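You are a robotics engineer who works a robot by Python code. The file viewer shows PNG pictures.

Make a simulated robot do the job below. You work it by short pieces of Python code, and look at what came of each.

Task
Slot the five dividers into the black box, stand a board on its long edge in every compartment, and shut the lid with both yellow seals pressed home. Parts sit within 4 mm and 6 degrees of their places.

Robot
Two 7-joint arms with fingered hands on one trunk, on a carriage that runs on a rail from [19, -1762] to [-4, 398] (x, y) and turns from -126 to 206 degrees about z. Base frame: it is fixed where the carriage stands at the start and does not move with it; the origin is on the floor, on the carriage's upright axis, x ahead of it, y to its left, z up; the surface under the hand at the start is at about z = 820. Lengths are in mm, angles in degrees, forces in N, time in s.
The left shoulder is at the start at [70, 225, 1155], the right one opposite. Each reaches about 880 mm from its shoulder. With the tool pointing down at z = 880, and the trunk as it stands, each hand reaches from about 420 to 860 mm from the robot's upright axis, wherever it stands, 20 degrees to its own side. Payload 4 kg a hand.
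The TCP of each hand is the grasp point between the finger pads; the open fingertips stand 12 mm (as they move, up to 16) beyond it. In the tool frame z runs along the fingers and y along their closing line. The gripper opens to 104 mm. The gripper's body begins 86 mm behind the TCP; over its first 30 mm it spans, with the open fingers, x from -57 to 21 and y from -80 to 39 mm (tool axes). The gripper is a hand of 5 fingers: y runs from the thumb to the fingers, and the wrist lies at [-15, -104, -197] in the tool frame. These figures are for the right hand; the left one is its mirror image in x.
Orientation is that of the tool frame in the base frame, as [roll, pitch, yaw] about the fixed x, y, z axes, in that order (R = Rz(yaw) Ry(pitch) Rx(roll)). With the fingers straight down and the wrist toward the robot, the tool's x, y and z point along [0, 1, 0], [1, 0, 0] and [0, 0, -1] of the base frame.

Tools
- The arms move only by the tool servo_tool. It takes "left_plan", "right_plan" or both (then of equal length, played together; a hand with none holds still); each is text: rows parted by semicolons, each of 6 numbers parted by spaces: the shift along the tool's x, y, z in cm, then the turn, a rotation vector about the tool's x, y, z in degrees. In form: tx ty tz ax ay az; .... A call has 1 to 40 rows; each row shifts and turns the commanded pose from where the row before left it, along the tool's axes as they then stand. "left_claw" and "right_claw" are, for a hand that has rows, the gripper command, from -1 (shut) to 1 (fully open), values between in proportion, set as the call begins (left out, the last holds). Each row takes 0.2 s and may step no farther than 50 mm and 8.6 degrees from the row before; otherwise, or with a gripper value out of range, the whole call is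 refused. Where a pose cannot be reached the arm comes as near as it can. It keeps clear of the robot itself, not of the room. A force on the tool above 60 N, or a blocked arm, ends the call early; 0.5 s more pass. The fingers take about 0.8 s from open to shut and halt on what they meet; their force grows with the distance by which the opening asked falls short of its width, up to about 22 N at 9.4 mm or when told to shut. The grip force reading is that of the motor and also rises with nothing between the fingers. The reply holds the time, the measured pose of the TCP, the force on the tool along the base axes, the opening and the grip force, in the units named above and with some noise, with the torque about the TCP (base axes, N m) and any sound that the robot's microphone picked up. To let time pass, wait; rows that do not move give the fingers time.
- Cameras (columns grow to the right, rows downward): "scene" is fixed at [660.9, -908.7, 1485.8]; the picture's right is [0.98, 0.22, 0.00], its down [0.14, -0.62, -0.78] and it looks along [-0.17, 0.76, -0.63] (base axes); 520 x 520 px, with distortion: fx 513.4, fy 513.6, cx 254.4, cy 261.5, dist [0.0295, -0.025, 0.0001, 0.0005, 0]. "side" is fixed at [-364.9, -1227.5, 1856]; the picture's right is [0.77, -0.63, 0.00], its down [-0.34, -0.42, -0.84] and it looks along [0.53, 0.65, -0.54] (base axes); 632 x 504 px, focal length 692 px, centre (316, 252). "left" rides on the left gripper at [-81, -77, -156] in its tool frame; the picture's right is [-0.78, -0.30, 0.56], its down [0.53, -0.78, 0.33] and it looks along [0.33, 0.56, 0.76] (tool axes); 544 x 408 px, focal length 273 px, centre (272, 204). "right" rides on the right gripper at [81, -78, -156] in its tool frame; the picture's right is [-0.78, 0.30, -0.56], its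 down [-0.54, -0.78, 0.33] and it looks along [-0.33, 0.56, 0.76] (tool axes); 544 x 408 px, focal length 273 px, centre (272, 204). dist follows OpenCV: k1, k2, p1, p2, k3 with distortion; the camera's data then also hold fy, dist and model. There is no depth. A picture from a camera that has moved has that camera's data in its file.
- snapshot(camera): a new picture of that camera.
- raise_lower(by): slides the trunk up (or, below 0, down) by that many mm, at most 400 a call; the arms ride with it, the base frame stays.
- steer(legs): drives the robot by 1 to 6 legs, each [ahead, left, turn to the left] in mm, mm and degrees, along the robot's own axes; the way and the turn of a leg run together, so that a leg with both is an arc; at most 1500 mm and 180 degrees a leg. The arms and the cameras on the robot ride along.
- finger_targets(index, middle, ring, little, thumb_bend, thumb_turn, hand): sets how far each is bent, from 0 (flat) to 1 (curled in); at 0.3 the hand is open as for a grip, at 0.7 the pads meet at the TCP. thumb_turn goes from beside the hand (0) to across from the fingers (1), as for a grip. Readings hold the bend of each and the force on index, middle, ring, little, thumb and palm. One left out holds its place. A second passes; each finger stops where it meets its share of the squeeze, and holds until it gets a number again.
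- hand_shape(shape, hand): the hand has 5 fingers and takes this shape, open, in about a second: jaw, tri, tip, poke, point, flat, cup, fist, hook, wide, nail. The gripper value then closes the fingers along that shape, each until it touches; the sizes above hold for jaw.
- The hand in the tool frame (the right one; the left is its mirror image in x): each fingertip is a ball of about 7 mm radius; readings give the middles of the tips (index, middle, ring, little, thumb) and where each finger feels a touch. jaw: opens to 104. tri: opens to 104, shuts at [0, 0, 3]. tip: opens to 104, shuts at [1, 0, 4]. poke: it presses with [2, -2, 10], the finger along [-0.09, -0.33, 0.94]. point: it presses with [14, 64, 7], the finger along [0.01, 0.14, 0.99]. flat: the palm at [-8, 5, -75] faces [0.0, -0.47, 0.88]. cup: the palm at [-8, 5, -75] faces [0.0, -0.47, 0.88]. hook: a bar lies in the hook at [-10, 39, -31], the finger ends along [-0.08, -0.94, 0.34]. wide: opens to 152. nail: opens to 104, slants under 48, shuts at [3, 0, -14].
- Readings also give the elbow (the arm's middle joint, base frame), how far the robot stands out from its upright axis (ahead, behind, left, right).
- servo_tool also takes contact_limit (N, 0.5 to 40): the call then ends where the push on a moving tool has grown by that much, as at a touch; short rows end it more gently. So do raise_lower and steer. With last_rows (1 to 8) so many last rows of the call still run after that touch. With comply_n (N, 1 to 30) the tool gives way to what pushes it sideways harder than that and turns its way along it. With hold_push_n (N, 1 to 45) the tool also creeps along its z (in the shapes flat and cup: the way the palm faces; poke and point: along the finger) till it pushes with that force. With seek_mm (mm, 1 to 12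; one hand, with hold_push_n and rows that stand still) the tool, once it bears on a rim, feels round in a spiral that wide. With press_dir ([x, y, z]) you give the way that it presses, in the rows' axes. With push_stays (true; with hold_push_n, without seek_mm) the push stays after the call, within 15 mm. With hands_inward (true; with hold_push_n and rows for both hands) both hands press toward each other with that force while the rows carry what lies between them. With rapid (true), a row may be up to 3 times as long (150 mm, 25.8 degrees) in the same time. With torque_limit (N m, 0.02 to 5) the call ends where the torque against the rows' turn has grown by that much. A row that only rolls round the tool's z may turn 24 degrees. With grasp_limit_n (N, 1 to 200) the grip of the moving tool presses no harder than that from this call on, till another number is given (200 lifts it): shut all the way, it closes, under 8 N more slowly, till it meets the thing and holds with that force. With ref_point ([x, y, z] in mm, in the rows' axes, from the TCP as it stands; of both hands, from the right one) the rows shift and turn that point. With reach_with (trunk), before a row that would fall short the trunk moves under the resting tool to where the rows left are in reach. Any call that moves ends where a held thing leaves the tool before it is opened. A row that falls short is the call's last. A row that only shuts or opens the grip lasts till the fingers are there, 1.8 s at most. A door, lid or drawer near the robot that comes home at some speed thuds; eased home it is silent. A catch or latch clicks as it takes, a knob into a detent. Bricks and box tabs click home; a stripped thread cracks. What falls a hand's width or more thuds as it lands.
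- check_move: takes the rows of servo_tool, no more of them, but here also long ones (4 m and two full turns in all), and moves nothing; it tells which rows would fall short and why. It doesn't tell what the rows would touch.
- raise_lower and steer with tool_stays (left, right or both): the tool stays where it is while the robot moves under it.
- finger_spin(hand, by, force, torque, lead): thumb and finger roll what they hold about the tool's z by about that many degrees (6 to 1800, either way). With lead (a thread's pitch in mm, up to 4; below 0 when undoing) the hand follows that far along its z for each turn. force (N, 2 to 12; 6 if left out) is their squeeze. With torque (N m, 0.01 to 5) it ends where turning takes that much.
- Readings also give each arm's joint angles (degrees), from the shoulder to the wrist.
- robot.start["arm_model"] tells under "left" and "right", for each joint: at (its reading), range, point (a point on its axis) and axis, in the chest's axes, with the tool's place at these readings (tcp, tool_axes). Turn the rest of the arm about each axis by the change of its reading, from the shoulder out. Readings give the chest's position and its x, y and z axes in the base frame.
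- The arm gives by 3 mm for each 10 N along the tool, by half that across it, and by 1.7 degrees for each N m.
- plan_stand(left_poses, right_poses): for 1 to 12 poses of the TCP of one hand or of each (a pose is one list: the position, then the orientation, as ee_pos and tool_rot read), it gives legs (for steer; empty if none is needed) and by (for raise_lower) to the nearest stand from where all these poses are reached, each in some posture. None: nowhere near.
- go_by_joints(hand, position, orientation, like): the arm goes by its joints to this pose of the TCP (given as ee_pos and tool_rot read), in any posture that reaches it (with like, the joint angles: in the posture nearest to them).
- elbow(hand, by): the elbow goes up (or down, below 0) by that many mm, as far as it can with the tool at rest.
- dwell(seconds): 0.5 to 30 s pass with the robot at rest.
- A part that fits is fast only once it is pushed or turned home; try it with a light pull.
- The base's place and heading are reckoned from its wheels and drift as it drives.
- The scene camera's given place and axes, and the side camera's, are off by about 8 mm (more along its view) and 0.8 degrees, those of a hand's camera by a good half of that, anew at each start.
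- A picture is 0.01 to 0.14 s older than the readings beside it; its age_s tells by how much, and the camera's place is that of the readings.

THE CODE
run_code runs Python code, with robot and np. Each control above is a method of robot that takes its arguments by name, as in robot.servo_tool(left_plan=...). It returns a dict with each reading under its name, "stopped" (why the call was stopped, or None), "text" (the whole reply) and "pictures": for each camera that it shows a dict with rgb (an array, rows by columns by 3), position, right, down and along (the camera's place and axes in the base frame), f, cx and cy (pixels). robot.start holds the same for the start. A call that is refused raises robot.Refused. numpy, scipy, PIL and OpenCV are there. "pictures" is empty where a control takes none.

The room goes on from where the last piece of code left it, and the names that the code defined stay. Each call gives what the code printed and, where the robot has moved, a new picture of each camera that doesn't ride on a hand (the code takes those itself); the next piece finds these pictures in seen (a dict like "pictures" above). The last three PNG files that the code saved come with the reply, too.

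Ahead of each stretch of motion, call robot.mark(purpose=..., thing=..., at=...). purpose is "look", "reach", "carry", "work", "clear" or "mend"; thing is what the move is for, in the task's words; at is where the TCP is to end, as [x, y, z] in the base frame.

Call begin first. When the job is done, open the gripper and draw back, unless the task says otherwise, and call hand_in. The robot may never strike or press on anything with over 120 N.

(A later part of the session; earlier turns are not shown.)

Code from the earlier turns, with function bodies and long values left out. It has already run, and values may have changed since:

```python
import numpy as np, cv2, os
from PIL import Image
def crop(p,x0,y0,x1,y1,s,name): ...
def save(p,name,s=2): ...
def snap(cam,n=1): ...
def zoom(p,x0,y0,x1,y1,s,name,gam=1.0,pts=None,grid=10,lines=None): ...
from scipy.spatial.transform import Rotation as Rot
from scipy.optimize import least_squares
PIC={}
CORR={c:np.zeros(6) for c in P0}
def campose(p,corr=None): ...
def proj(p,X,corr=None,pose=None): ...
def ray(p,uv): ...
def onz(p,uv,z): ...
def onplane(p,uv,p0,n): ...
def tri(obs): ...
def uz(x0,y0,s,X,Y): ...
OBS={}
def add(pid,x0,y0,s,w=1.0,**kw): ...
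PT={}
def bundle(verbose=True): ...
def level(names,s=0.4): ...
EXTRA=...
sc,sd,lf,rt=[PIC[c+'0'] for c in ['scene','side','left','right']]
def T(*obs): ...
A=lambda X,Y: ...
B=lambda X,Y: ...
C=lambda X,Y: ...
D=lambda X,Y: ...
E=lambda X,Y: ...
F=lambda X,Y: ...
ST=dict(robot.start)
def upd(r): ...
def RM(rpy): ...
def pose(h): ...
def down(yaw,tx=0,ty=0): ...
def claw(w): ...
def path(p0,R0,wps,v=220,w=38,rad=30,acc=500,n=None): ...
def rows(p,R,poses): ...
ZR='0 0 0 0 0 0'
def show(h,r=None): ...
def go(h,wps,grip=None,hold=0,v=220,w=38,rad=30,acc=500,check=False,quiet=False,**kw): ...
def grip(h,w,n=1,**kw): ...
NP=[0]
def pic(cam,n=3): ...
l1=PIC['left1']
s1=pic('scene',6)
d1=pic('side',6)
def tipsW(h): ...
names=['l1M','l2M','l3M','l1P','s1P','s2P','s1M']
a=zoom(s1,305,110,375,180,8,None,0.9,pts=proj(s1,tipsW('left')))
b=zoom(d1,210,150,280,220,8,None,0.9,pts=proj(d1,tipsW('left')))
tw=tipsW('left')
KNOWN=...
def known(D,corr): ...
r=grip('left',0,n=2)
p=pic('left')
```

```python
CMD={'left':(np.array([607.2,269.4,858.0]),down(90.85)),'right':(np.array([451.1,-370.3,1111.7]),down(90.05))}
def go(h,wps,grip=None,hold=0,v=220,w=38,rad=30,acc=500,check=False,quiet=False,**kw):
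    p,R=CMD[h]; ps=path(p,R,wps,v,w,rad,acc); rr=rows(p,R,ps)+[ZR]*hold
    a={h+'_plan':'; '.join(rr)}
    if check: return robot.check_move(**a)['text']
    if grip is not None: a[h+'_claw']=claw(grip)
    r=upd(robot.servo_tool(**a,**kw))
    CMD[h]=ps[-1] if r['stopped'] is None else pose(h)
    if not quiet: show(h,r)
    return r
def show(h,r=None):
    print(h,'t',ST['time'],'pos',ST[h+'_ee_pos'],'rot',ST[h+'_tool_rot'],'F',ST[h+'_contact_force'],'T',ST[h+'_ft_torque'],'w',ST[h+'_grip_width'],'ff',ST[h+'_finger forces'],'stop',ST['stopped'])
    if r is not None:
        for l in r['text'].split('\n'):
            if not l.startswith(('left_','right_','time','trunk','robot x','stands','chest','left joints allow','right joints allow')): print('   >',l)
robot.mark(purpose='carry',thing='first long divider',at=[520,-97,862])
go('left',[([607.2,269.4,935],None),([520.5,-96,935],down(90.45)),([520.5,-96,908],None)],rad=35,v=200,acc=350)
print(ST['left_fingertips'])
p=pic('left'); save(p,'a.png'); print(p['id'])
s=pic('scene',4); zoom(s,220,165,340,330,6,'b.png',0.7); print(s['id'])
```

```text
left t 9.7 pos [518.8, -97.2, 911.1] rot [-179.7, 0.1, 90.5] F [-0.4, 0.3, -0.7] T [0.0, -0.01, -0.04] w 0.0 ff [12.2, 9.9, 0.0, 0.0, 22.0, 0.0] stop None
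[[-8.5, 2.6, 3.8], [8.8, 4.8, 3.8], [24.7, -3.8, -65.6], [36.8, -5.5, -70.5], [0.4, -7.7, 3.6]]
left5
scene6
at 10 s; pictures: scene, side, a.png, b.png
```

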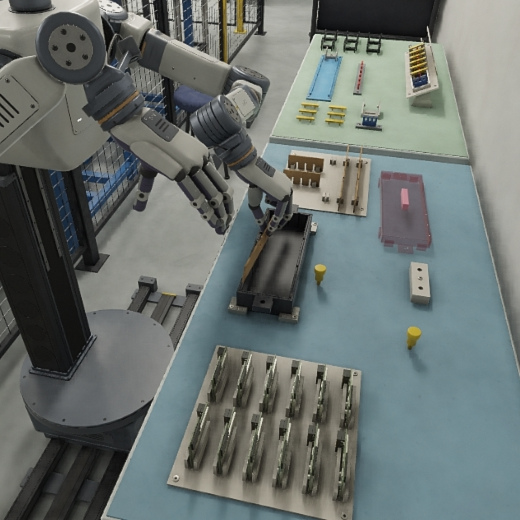

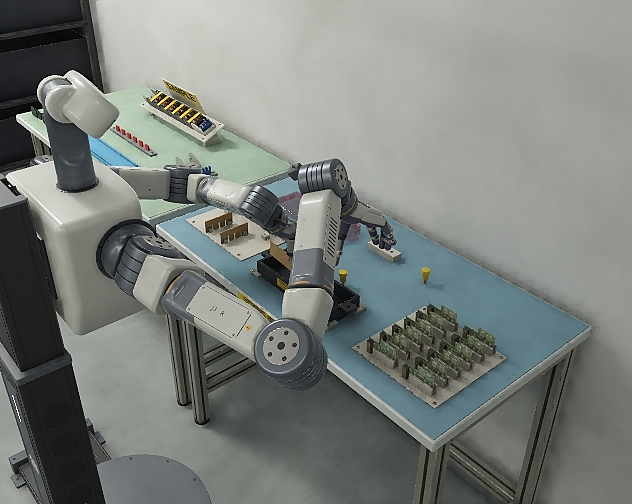

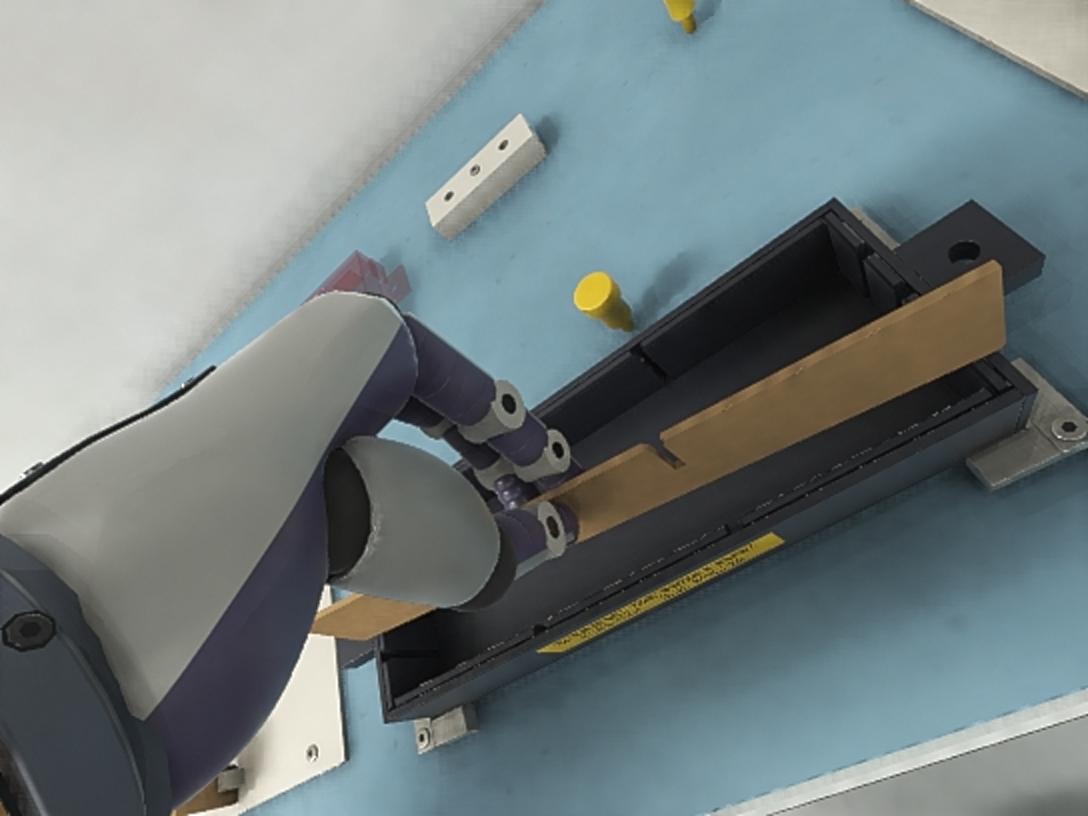

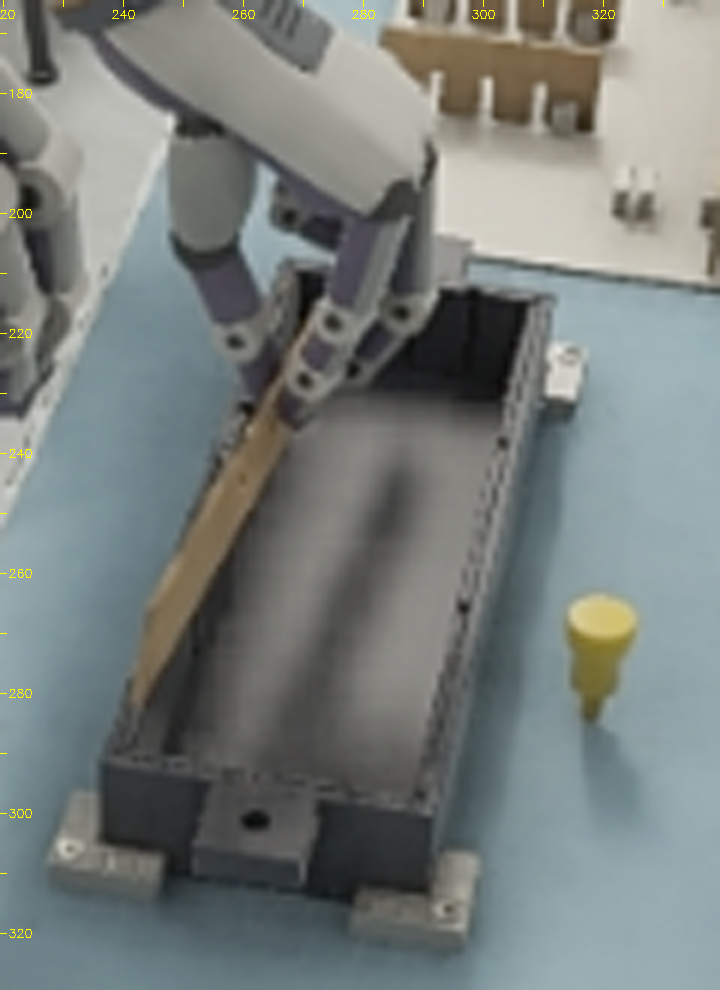

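```python
l5=PIC['left5']; l4=PIC['left4']
def camT(p): 
    R=np.array([p['right'],p['down'],p['along']]).T; return np.array(p['position']),Rot.from_matrix(R)
for pid in ['left1','left4','left5']:
    p=PIC[pid]; t,R=camT(p); q,Q=p['tcp']; print(pid,np.round(Q.inv().apply(t-q),2).tolist(),np.round(np.degrees((Q.inv()*R).as_rotvec()),2).tolist())
zoom(l5,390,85,544,255,7,'a.png',0.5)
zoom(l5,145,280,295,390,7,'b.png',0.5)
zoom(l5,260,120,400,280,7,'c.png',0.5)
```

```text
left1 [-80.17, -76.37, -154.77] [-38.5, -38.35, -143.61]
left4 [-82.1, -75.47, -156.23] [-38.58, -38.24, -143.76]
left5 [-80.01, -77.11, -153.96] [-38.59, -38.7, -143.6]
at 10 s; pictures: a.png, b.png, c.png
```

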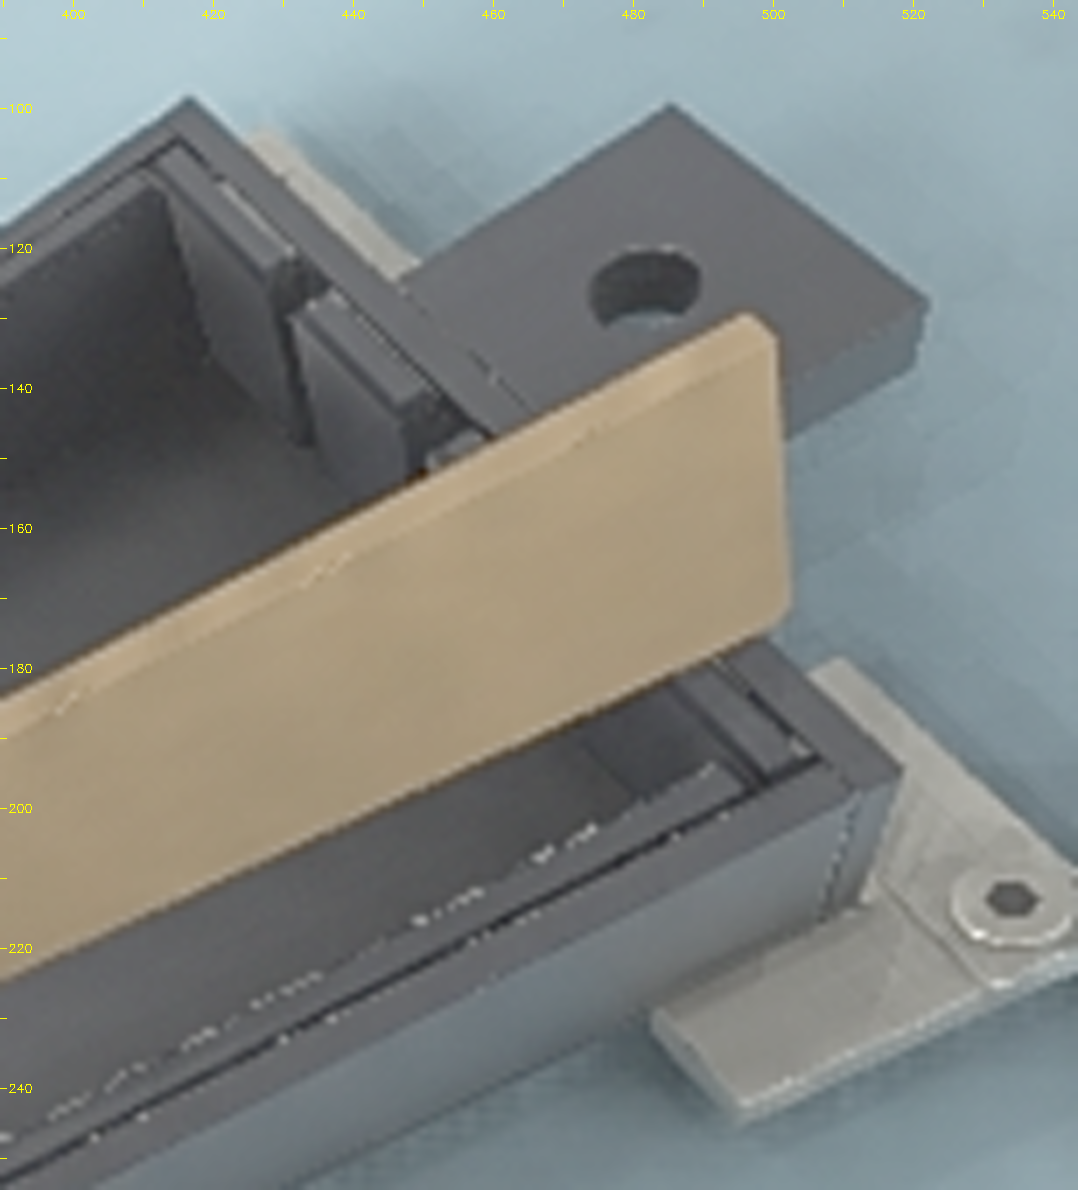

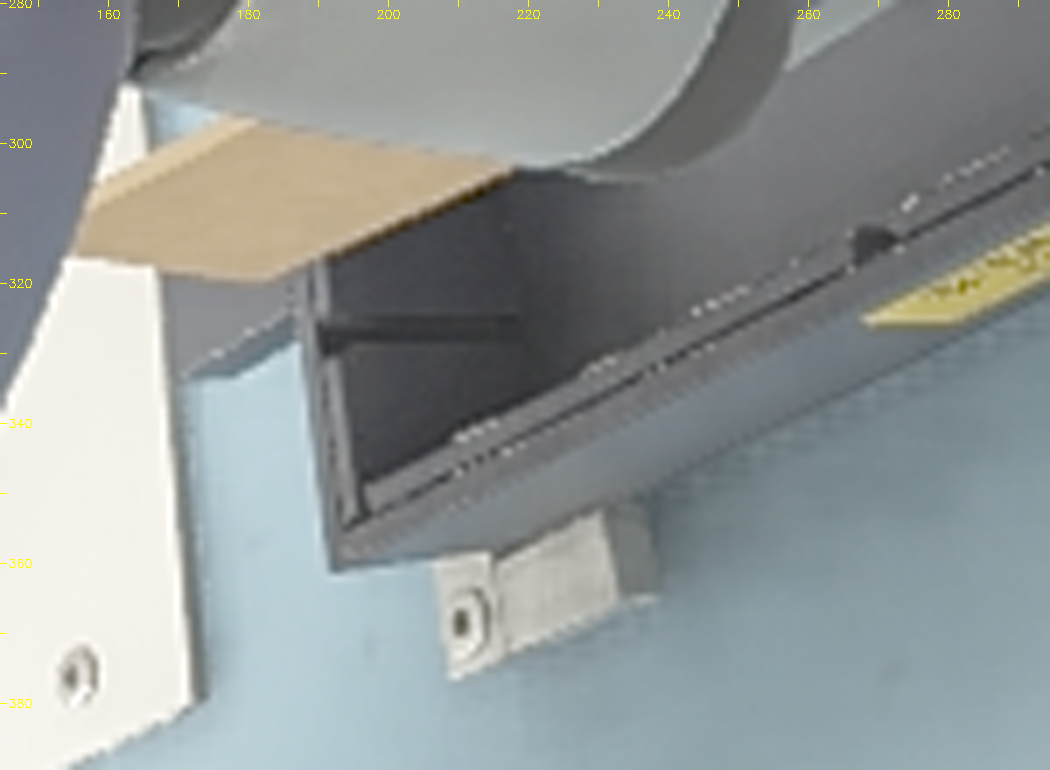

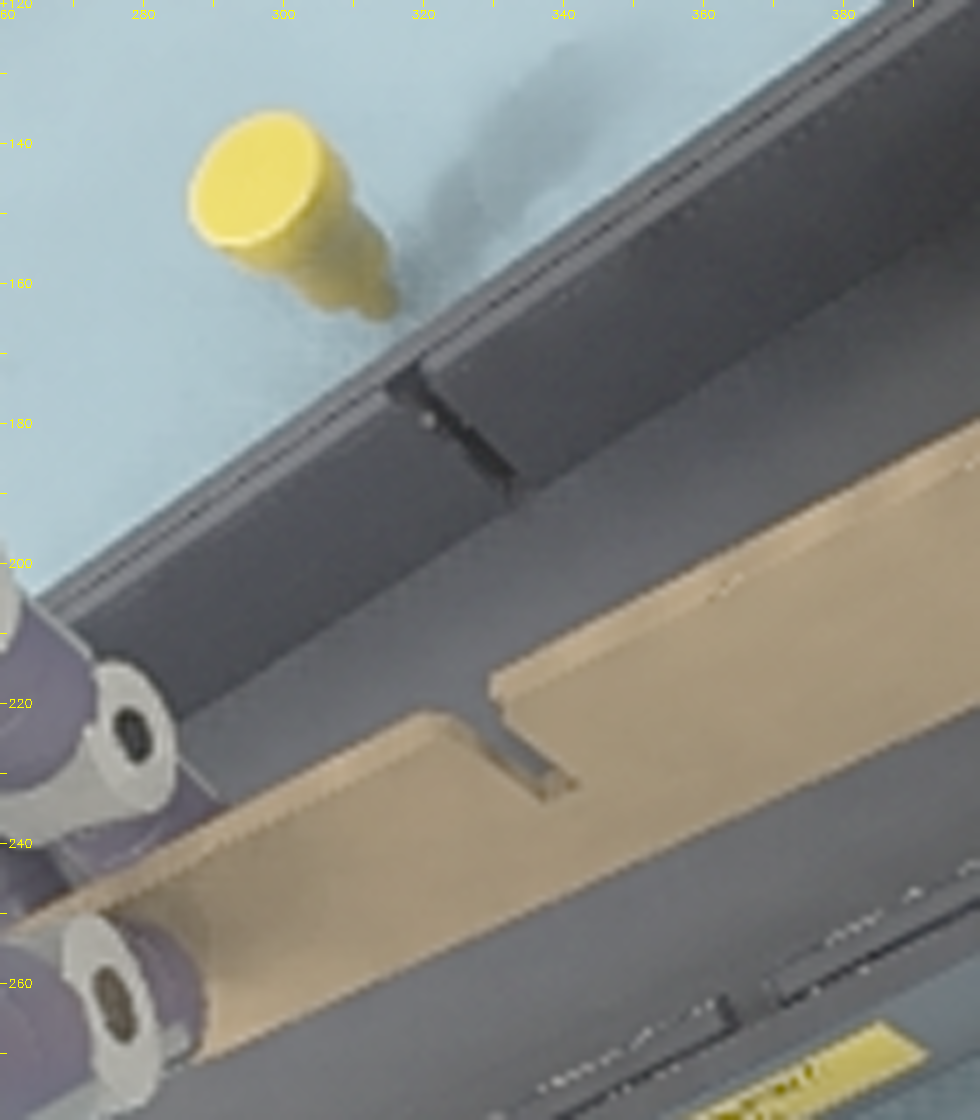

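```python
MOUNT={}
for h in('left','right'):
    t,R=camT(PIC[h+'0']); q=np.array(robot.start[h+'_ee_pos']); Q=RM(robot.start[h+'_tool_rot'])
    MOUNT[h]=(Q.inv().apply(t-q),Q.inv()*R); print(h,np.round(MOUNT[h][0],2).tolist(),np.round(np.degrees(MOUNT[h][1].as_rotvec()),2).tolist())
def tcpof(p):
    t,R=camT(p); m,M=MOUNT[p['cam']]; Q=R*M.inv(); return t-Q.apply(m),Q
for pid in ['left1','left4','left5']:
    q,Q=tcpof(PIC[pid]); PIC[pid]['tcp']=(q,Q); print(pid,q,np.round(Q.as_euler('xyz',degrees=True),2).tolist())
q,Q=PIC['left1']['tcp']; tw=q+Q.apply(PIC['left1']['tips'])
KNOWN[:]=[(a,tw[i],uv,s) for (a,_,uv,s),i in zip(KNOWN,[0,1,4,4,0,4,0])]
add('left5',390,85,7,bxPM=(189,96),bxMM=(904,768),holeM=(645,286),brMM=(1011,899))
add('left5',145,280,7,bxMP=(330,572),brMP=(461,622),rsMM=(71,677))
add('left5',260,120,7,seal1=(255,180))
add('left5',0,0,2,w=.6,blM=(503,146),bl0=(475,170),blP=(449,196))
add('left0',370,270,6,brMP=(536,734)); add('right0',0,70,6,brMM=(577,969))
zoom(l4,340,45,500,230,6,'a.png',0.9)
zoom(l4,140,210,380,345,5,'b.png',0.9)
zoom(l4,180,0,360,185,6,'c.png',0.9)
s=bundle()
for n in ['bxMM','bxPM','bxPP','bxMP','holeM','holeP','seal1','seal2','brMM','brMP']: print(n,PT[n])
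```

```text
left [-80.3, -75.8, -154.9] [-38.54, -38.53, -143.68]
right [81.33, -76.26, -155.0] [-38.56, 38.47, 143.74]
left1 [606.5 268.3 924.1] [179.94, -0.04, 90.91]
left4 [606.9 268.1 858.4] [-179.7, 0.04, 90.98]
left5 [517.9 -96.9 910.4] [-179.83, 0.08, 90.45]
left0 rms 0.21 []
left1 rms 0.20 []
left5 rms 0.20 []
right0 rms 0.19 []
scene0 rms 0.17 []
side0 rms 0.22 []
scene [0.84, -2.45, 1.03, 0.3, 0.57, -0.86]
side [-1.69, -9.68, 1.42, -0.09, 0.28, -0.06]
left [1.78, 2.34, -2.37, 0.06, -0.23, 0.21]
right [-1.05, 0.25, 8.35, -0.28, -0.24, 0.24]
bxMM [ 490.6 -240.4  862.5]
bxPM [ 592.2 -239.6  862.1]
bxPP [590.   46.2 862.1]
bxMP [488.5  45.2 862.3]
holeM [ 541.5 -254.5  863. ]
holeP [538.9  60.5 862.9]
seal1 [ 629.4 -135.9  862.4]
seal2 [ 801.6 -263.1  862.1]
brMM [ 483.5 -248.2  831.4]
brMP [480.9  53.3 832.3]
at 10 s; pictures: a.png, b.png, c.png
```

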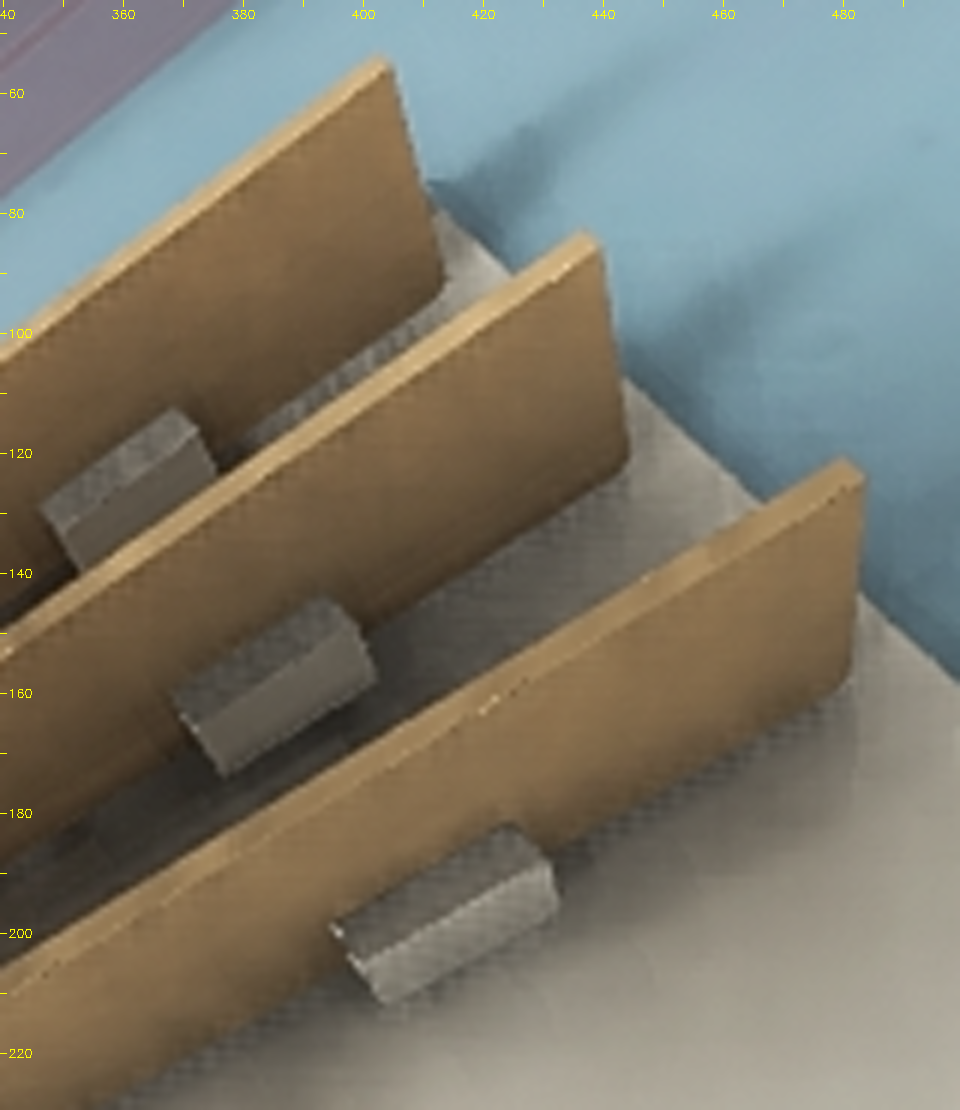

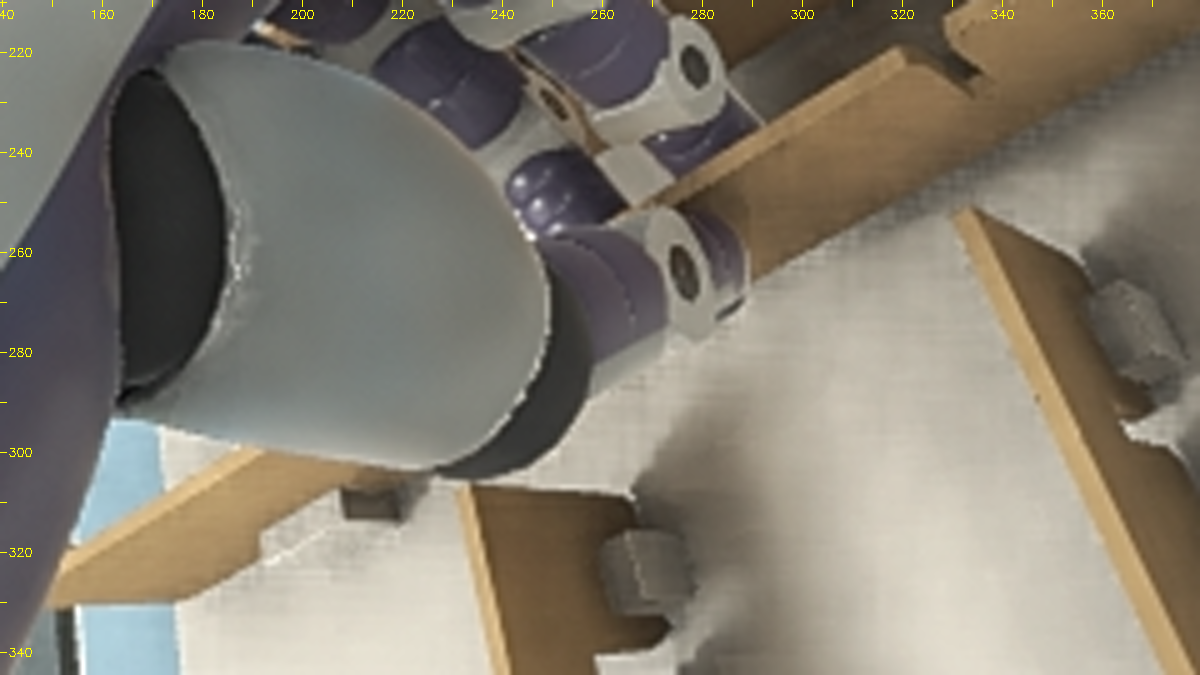

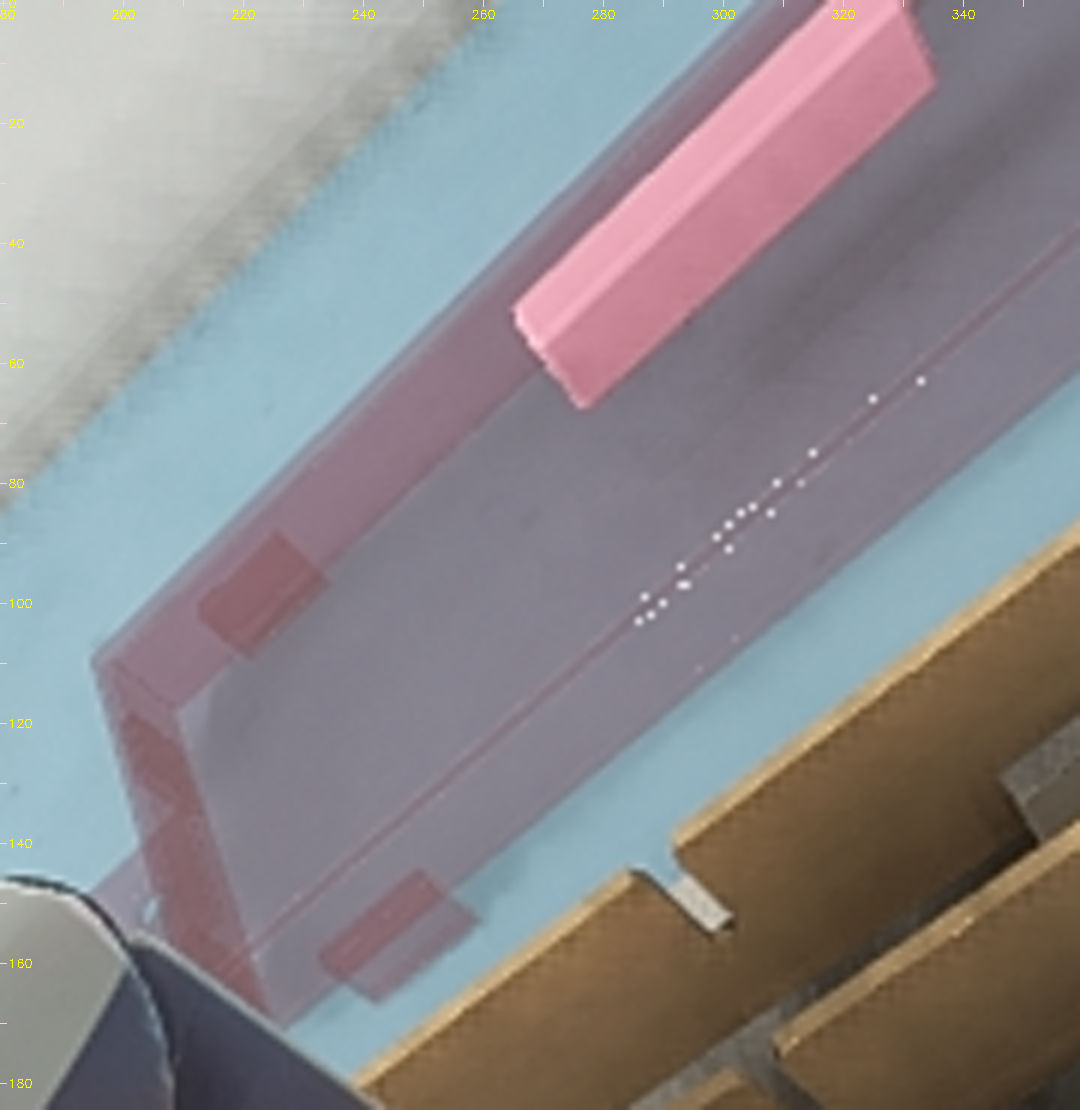

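```python
from scipy.ndimage import map_coordinates, gaussian_filter1d
qs=[robot.snapshot(camera='left')['pictures']['left'] for _ in range(5)]
print(np.array([q['position'] for q in qs]), np.round(np.array([q['along'] for q in qs])*57.3,2).tolist())
add('left4',340,45,6,l3M=(388,60),l2M=(594,239)); add('left4',140,210,5,s1P=(964,213))
s=bundle(False)
def samp(img,P):
    return np.stack([map_coordinates(img[...,c],[P[...,1],P[...,0]],order=1,mode='nearest') for c in range(3)],-1)
def edge_find(p,A,B,W,pol=None,step=3.,mask=None,thr=6):
    """A,B 3D ends; pol: rgb weights whose value falls toward the +normal (left of A->B in the picture) or None"""
    img=p['rgb'].astype(float); a,b=proj(p,[A,B]); L=np.linalg.norm(b-a)
    n=max(2,int(L/step)); ts=(np.arange(n)+.5)/n
    U=proj(p,np.array(A)+ts[:,None]*(np.array(B)-np.array(A))); d=(b-a)/L; nr=np.array([d[1],-d[0]])
    o=np.arange(-W-1.5,W+1.51,.25); out=[]
    H,Wd=img.shape[:2]
    for t,u in zip(ts,U):
        if not(2<u[0]<Wd-3 and 2<u[1]<H-3): continue
        if mask is not None and mask[int(u[1]),int(u[0])]: continue
        pr=np.mean([samp(img,u+k*d+o[:,None]*nr) for k in(-1,0,1)],0)
        g=gaussian_filter1d(pr,2.0,axis=0,order=1)*4
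        m=np.linalg.norm(g,axis=1) if pol is None else -(g@np.array(pol))
        m2=np.where(np.abs(o)<=W,m,-1); i=int(np.argmax(m2))
        if m[i]<thr or m[i]<m[i-1] or m[i]<m[i+1]: continue
        den=m[i-1]-2*m[i]+m[i+1]; off=o[i]+(.25*.5*(m[i-1]-m[i+1])/den if den<0 else 0)
        out.append((t,u+off*nr,nr))
    return out
def efit(model,x0,sig,Ws=(4,2.5,1.5),verbose=True,prior=None):
    """model(x)-> list of (pic,A,B,pol,mask,weight)"""
    x=np.array(x0,float); pr=np.array(x0 if prior is None else prior,float); sig=np.array(sig,float)
    for W in Ws:
        M=model(x); F=[edge_find(m[0],m[1],m[2],W,m[3],mask=m[4]) for m in M]
        poses={id(m[0]):campose(m[0]) for m in M}
        def res(x,each=False):
            r=[]
            for m,f in zip(model(x),F):
                if not f: r.append(np.zeros(0)); continue
                t=np.array([q[0] for q in f]); U=proj(m[0],np.array(m[1])+t[:,None]*(np.array(m[2])-np.array(m[1])),pose=poses[id(m[0])])
                r.append(((U-np.array([q[1] for q in f]))@f[0][2])*(1 if each else m[5]/0.4))
            return r if each else np.r_[np.concatenate(r),(x-pr)/sig]
        s=least_squares(res,x,loss='cauchy',f_scale=1.5,x_scale=np.minimum(sig,1)); x=s.x
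    if verbose:
        print('edges',[(len(r),round(float(np.median(r)),2),round(float(np.median(np.abs(r))),2)) if len(r) else 0 for r in res(x,True)])
        print('sd',np.round(np.sqrt(np.diag(np.linalg.pinv(s.jac.T@s.jac))),2).tolist())
    return x
def overlay(p,M,box,s,name,gam=0.7):
    ln=[]
    for m in M:
        if m[0] is p:
            ln.append(proj(p,[m[1],m[2]]))
    return zoom(p,*box,s,name,gam,lines=ln)
for nm,tp,bt in[('l2',(603,247),(632,464)),('l3',(393,66),(445,288))]:
    Xt=onz(l4,uz(340,45,6,*tp),PT[nm+'M'][2]); Xb=onplane(l4,uz(340,45,6,*bt),Xt,[0,1,0]); print(nm,Xt,Xb,PT[nm+'M'],PT[nm+'P'])
print('l2 +x',onz(l4,uz(340,45,6,585,231),PT['l2M'][2]))
a=onz(l4,uz(340,45,6,866,478),PT['l2M'][2]); print('l1 top',a,'bot',onplane(l4,uz(340,45,6,850,682),a,[0,1,0]))
print('l1 far bot',onz(l4,uz(140,210,5,170,601),823.7))
for q in[(676,856),(636,880),(733,917),(715,937)]: print(onplane(l4,uz(180,0,6,*q),PT['l3M']-[1.5+1.2,0,0],[1,0,0]))
```

```text
[[ 443.2 -177.6 1065.6]
 [ 443.2 -177.6 1065.6]
 [ 443.2 -177.6 1065.6]
 [ 443.2 -177.6 1065.6]
 [ 443.2 -177.6 1065.6]] [[31.57, 19.3, -43.75], [31.57, 19.3, -43.75], [31.57, 19.3, -43.75], [31.57, 19.3, -43.75], [31.57, 19.3, -43.75]]
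l2 [640.9 129.4 863. ] [640.9 129.4 825.8] [643.1 129.9 863. ] [639.6 405.4 863.1]
l3 [676.3 129.8 863.2] [677.3 129.8 825.1] [677.8 130.2 863.2] [674.2 406.3 863.1]
l2 +x [643.7 129.4 863. ]
l1 top [605.8 129.3 863. ] bot [606.2 129.3 824.9]
l1 far bot [606.  416.  823.7]
[675.1 220.7 862.5]
[675.1 226.4 863.3]
[675.1 221.  846.6]
[675.1 224.7 845.4]
at 10 s; pictures: none, as the robot has not moved
```

```python
def campose(p,corr=None):
    d=CORR[p['cam']]+p.get('adj',0) if corr is None else corr[p['cam']]
    R=np.array([p['right'],p['down'],p['along']]).T
    U,_,Vt=np.linalg.svd(R); R=U@Vt
    return np.array(p['position'])+R@d[:3], R@Rot.from_rotvec(np.radians(d[3:])).as_matrix()
c4=np.array([PT[n] for n in['bxMM','bxPM','bxPP','bxMP']]); BC=c4.mean(0)
BYAW=np.degrees(np.arctan2(-(c4[2]+c4[3]-c4[0]-c4[1])[0],(c4[2]+c4[3]-c4[0]-c4[1])[1])); BR=Rot.from_euler('z',BYAW,degrees=True)
b2w=lambda X:BC+BR.apply(X); w2b=lambda X:BR.inv().apply(np.array(X)-BC)
print(BC,BYAW,w2b(c4),w2b([PT['holeM'],PT['holeP']]))
for nm,q in[('g+x mouth',(390,85,7,290,283)),('g0 mouth',(390,85,7,432,420)),('gPM',(260,120,7,405,381)),('gMM',(260,120,7,748,1005)),('gMP',(145,280,7,873,243)),('liner corner',(390,85,7,150,180)),('inner corner',(390,85,7,178,140)),('inner corner2',(390,85,7,820,757))]:
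    print(nm,w2b(onz(l5,uz(*q),BC[2])))
ny=BR.apply([0,1,0]); nx=BR.apply([1,0,0])
for q in[(340,316),(340,345),(510,317),(510,337)]: print('far groove',w2b(onplane(l5,uz(145,280,7,*q),b2w([0,134.5,0]),ny)))
for q in[(283,330),(297,330),(300,440),(312,440)]: print('near +x groove',w2b(onplane(l5,uz(390,85,7,*q),b2w([0,-134.5,0]),ny)))
for q in[(450,445),(461,432),(510,492),(517,476)]: print('side groove',w2b(onplane(l5,uz(260,120,7,*q),b2w([42.5,0,0]),nx)))
for q in[(168,311),(247,385),(325,392),(405,400),(499,346)]: print('short',onplane(sc,uz(265,135,9,*q),PT['s1M'],ny))
for q in[(1430/2*2-1430+818,655),(853,718)]: print('short l1',onplane(PIC['left1'],uz(0,0,2,*q),PT['s1M'],ny))
for q in[(620,675),(638,728),(662,788)]: print('short2 l1',onplane(PIC['left1'],uz(0,0,2,*q),PT['s2M'],ny))
print(PT['s1M'],PT['s1P'],PT['s2M'],PT['s2P'])
```

```text
[540.3 -97.2 862.5] 0.4941780226876887 [[ -50.7 -142.7    0.2]
 [  50.7 -142.7   -0.1]
 [  50.7  142.8   -0.1]
 [ -50.7  142.6    0.1]] [[  -0.1 -157.2    0.7]
 [  -0.2  157.5    0.7]]
g+x mouth [  22.6 -135.9    0. ]
g0 mouth [   0.  -136.2    0. ]
gPM [ 44.8 -44.    0. ]
gMM [-45.3 -44.3   0. ]
gMP [-45.8  47.    0. ]
liner corner [  44.2 -133.4    0. ]
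inner corner [  46.6 -138.2    0. ]
inner corner2 [ -46.7 -138.8    0. ]
far groove [-21.1 134.5   0.9]
far groove [-25.  134.5   1.6]
far groove [-21.5 134.5 -33. ]
far groove [-24.5 134.5 -32.2]
near +x groove [  23.1 -134.5   -8.4]
near +x groove [  20.  -134.5   -4.7]
near +x groove [  24.9 -134.5  -35.9]
near +x groove [  21.9 -134.5  -31.8]
side groove [ 42.5 -42.6 -14.9]
side groove [ 42.5 -44.9 -13.8]
side groove [ 42.5 -43.5 -33.7]
side groove [ 42.5 -45.9 -31.1]
short [493.  226.3 862.8]
short [516.4 226.5 842.7]
short [538.3 226.7 843.5]
short [560.6 226.9 844. ]
short [584.7 227.1 864.1]
short l1 [540.3 226.7 825. ]
short l1 [517.8 226.5 824.5]
short2 l1 [560.3 307.5 832.2]
short2 l1 [538.7 307.3 832.6]
short2 l1 [516.2 307.1 830. ]
[492.6 226.3 862.9] [585.3 228.  863. ] [492.5 306.9 862.9] [584.2 306.8 863. ]
at 10 s; pictures: none, as the robot has not moved
```

```python
HM={}
m=np.zeros((408,544),np.uint8)
cv2.fillPoly(m,[np.array([(0,240),(100,178),(160,142),(195,142),(215,158),(262,188),(290,215),(297,235),(294,275),(262,300),(238,310),(190,300),(165,296),(152,335),(120,385),(85,408),(0,408)],np.int32)],1)
HM['left']=m.astype(bool); HM['right']=HM['left'][:,::-1].copy()
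TAN=[1,0.0,-1]
def xf(x): 
    R=Rot.from_euler('xyz',x[3:6],degrees=True); return lambda q:b2w(x[:3]+R.apply(q))
def boxedges(p,skip=()):
    a,b=50.7,142.7; E=[]
    for i,(A,B) in enumerate([((a,b,0),(a,-b,0)),((a,-b,0),(18,-b,0)),((-18,-b,0),(-a,-b,0)),((-a,b,0),(-18,b,0)),((18,b,0),(a,b,0))]):
        if i not in skip: E.append((p,b2w(A),b2w(B),None,HM.get(p['cam']),1))
    return E
def pnp(p,obs,verbose=True):
    """obs: (X,uv,sigma px); sets the picture's own small correction"""
    def res(d):
        p['adj']=d; return np.r_[np.concatenate([(proj(p,X)[0]-uv)/s for X,uv,s in obs]),d/np.array([.8,.8,.8,.15,.15,.15])]
    s=least_squares(res,np.zeros(6)); p['adj']=s.x
    if verbose: print('adj',np.round(s.x,2).tolist(),'res',np.round([proj(p,X)[0]-uv for X,uv,_ in obs],1).tolist())
pnp(l5,[(PT[n],OBS[('left5',n)][0],.3) for n in['bxPM','bxMM','holeM','brMM','bxMP','brMP','seal1']])
LL,LH,LT=138.1,38.,1.5
def longmodel(hp,sp=None):
    def f(x):
        g=xf(x); k=HM['left']
        M=[(hp,g([LT,LL-3,0]),g([LT,50,0]),TAN,k,1),(hp,g([LT,-10,0]),g([LT,-40,0]),TAN,k,1),(hp,g([LT,-50,0]),g([LT,-LL+2,0]),TAN,k,1),
           (hp,g([-LT,-LL,-2]),g([-LT,-LL,-LH+5]),TAN,k,2),(hp,g([-LT,-LL+5,-LH]),g([-LT,0,-LH]),TAN,k,1),(hp,g([-LT,40,-LH]),g([-LT,LL-5,-LH]),TAN,k,1.5),(hp,g([-LT,LL,-LH+5]),g([-LT,LL,-2]),TAN,k,2)]
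        if sp is not None:
            M+=[(sp,g([-LT,-LL+3,0]),g([-LT,-50,0]),TAN,None,.7),(sp,g([LT,-40,-LH]),g([LT,-LL+5,-LH]),TAN,None,.7)]
        return M
    return f
def ptfit(obs,x0,sig):
    def res(x):
        g=xf(x); return np.r_[np.concatenate([(proj(p,g(q))[0]-uv)/.7 for p,q,uv in obs]),(x-x0)/sig]
    return least_squares(res,x0).x
q,Q=l5['tcp']; x0=np.r_[w2b(q)+[-2,0,5],0,0,-5.]
x0=ptfit([(l5,[LT,-LL,0],uz(390,85,7,745,313)),(l5,[-LT,-LL,0],uz(390,85,7,776,335)),(l5,[-LT,-LL,-LH],uz(390,85,7,792,622)),(l5,[-LT,LL,-LH],uz(145,280,7,262,283))],x0,np.array([4,4,3,5,3,10.]))
print(x0)
sg=[5,5,5,5,5,5]
x=efit(longmodel(l5),x0,sg); print(np.round(x,2).tolist())
s6=PIC['scene6']
x2=efit(longmodel(l5,s6),x0,sg); print(np.round(x2,2).tolist(), 'tcp in box',w2b(q))
M=longmodel(l5,s6)(x2)
overlay(l5,M,(140,110,520,340),3,'a.png'); overlay(s6,M,(225,200,305,300),9,'b.png')
for e in[(0,-LL,-LH),(0,LL,-LH),(0,-LL,0),(0,LL,0)]: print(w2b(xf(x)(e)),w2b(xf(x2)(e)))
```

```text
adj [0.12, -0.09, 0.25, 0.05, 0.08, 0.05] res [[0.1, -0.1], [-0.0, -0.0], [-0.0, 0.0], [0.0, 0.1], [0.1, -0.3], [-0.1, 0.2], [-0.1, 0.1]]
[-22.7  -0.3  54.1  -2.1   6.6  -5.8]
edges [(4, 0.12, 0.12), (8, 0.01, 0.02), (59, 0.01, 0.04), (10, 0.0, 0.07), (71, 0.05, 0.1), (11, -0.13, 0.15), (6, -0.05, 0.2)]
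sd [0.23, 0.39, 0.46, 0.24, 0.2, 0.12]
[-22.44, -0.75, 53.54, -1.87, 6.75, -5.64]
edges [(3, -0.02, 0.03), (7, -0.05, 0.05), (60, -0.0, 0.04), (10, 0.02, 0.07), (71, 0.05, 0.08), (11, -0.21, 0.21), (6, 0.05, 0.2), (9, -0.2, 0.2), (10, -0.06, 0.06)]
sd [0.1, 0.16, 0.22, 0.11, 0.11, 0.05]
[-22.81, -0.1, 54.3, -2.24, 6.44, -5.83] tcp in box [-22.4   0.5  47.9]
[ -40.  -139.    20.3] [ -40.6 -138.5   21.9]
[-14.  135.9  11.4] [-13.8 136.2  11.2]
[ -35.5 -138.2   58. ] [ -36.2 -137.4   59.7]
[ -9.4 136.7  49.1] [ -9.4 137.2  48.9]
at 10 s; pictures: a.png, b.png
```

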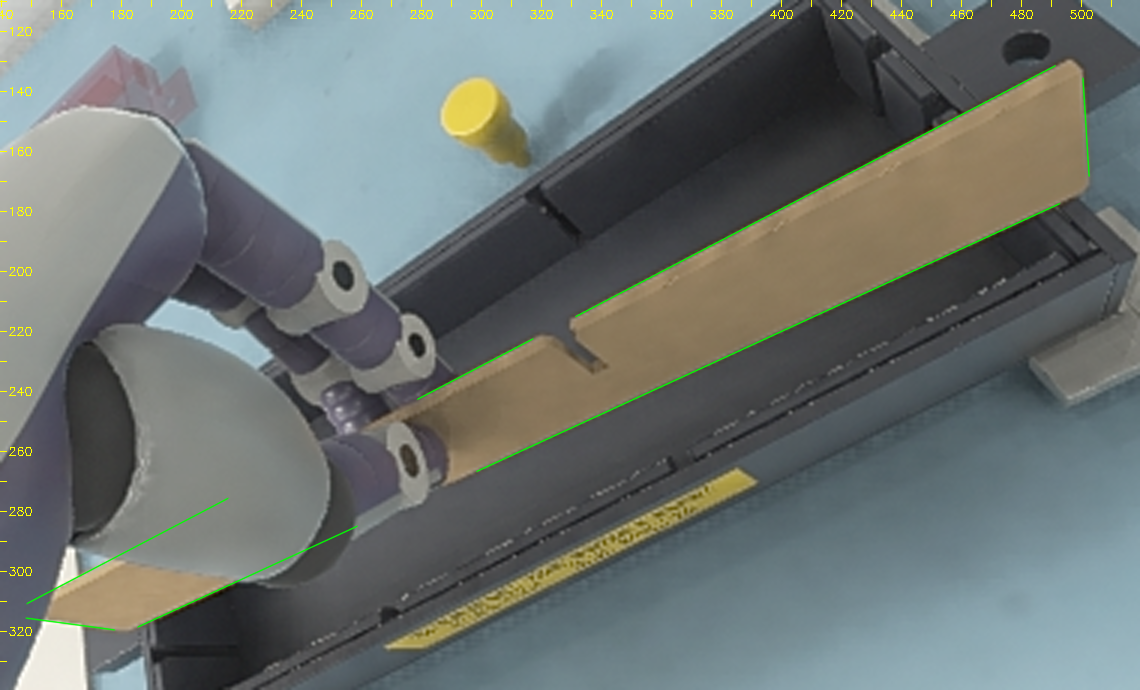

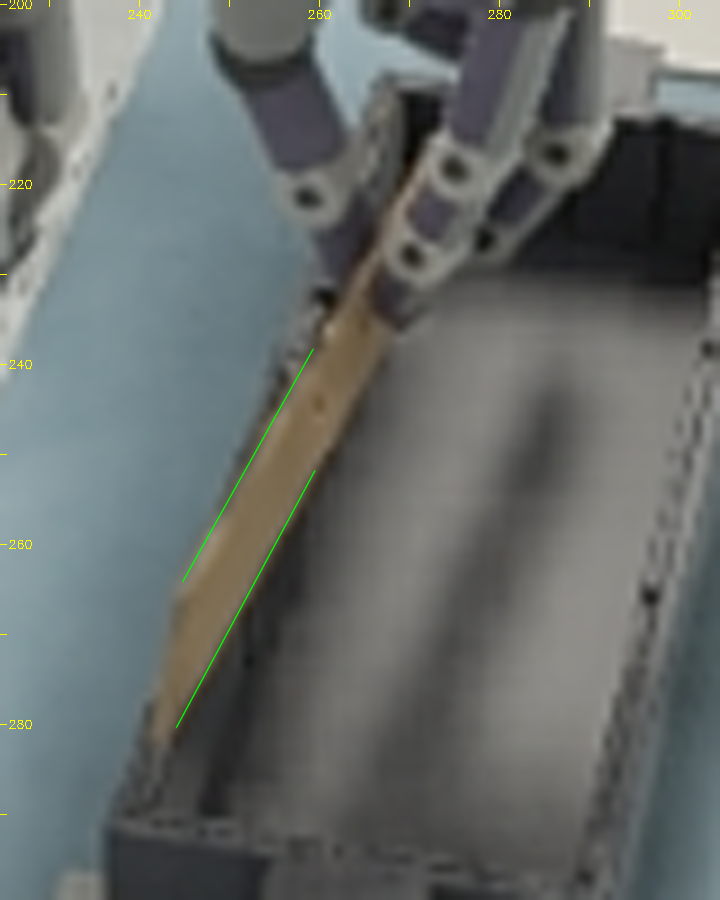

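```python
def align(h,x,tgt,trot=(0,0,0)):
    """commanded pose that takes the held thing from x (box frame) to tgt"""
    Ro=BR*Rot.from_euler('xyz',x[3:6],degrees=True); po=b2w(x[:3])
    Rt=BR*Rot.from_euler('xyz',trot,degrees=True); D=Rt*Ro.inv()
    p,R=CMD[h]; q=LAST[h][0]
    return p+(b2w(tgt)+D.apply(q-po)-q), D*R
LAST={'left':l5['tcp']}
def pic(cam,n=3):
    p=snap(cam,n); p['cam']=cam; NP[0]+=1; p['id']=cam+str(NP[0]); PIC[p['id']]=p
    if cam in('left','right'): p['tcp']=tcpof(p); p['tips']=np.array(ST[cam+'_fingertips']); LAST[cam]=p['tcp']
    return p
xm=(x+x2)/2
tp,tR=align('left',xm,[-22.4,0,44]); print(tp,tR.as_euler('xyz',degrees=True))
go('left',[(tp,tR)],v=60,w=12,acc=150,hold=1)
print(ST['left_fingertips'])
p=pic('left'); s=pic('scene',3)
# landmark templates for the box
zoom(p,390,85,544,255,6,'a.png',0.5,pts=proj(p,[PT[n] for n in['bxPM','bxMM','holeM','brMM']]))
zoom(p,145,260,295,390,6,'b.png',0.5,pts=proj(p,[PT[n] for n in['bxMP','brMP','rsMM']]))
print(p['id'],p['tcp'][0])
```

```text
[521.3 -95.3 898.2] [173.2  -1.4  96.1]
left t 11.2 pos [519.5, -96.8, 901.4] rot [173.8, -1.3, 95.9] F [-0.4, 0.0, 0.1] T [0.01, -0.05, -0.02] w 0.0 ff [12.1, 9.8, 0.1, 0.1, 21.9, 0.0] stop None
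[[-8.9, 4.0, 3.6], [8.8, 4.8, 3.8], [24.7, -3.8, -65.6], [36.8, -5.5, -70.5], [-0.4, -6.8, 2.6]]
left7 [518.6 -97.4 901.4]
at 11 s; pictures: scene, side, a.png, b.png
```

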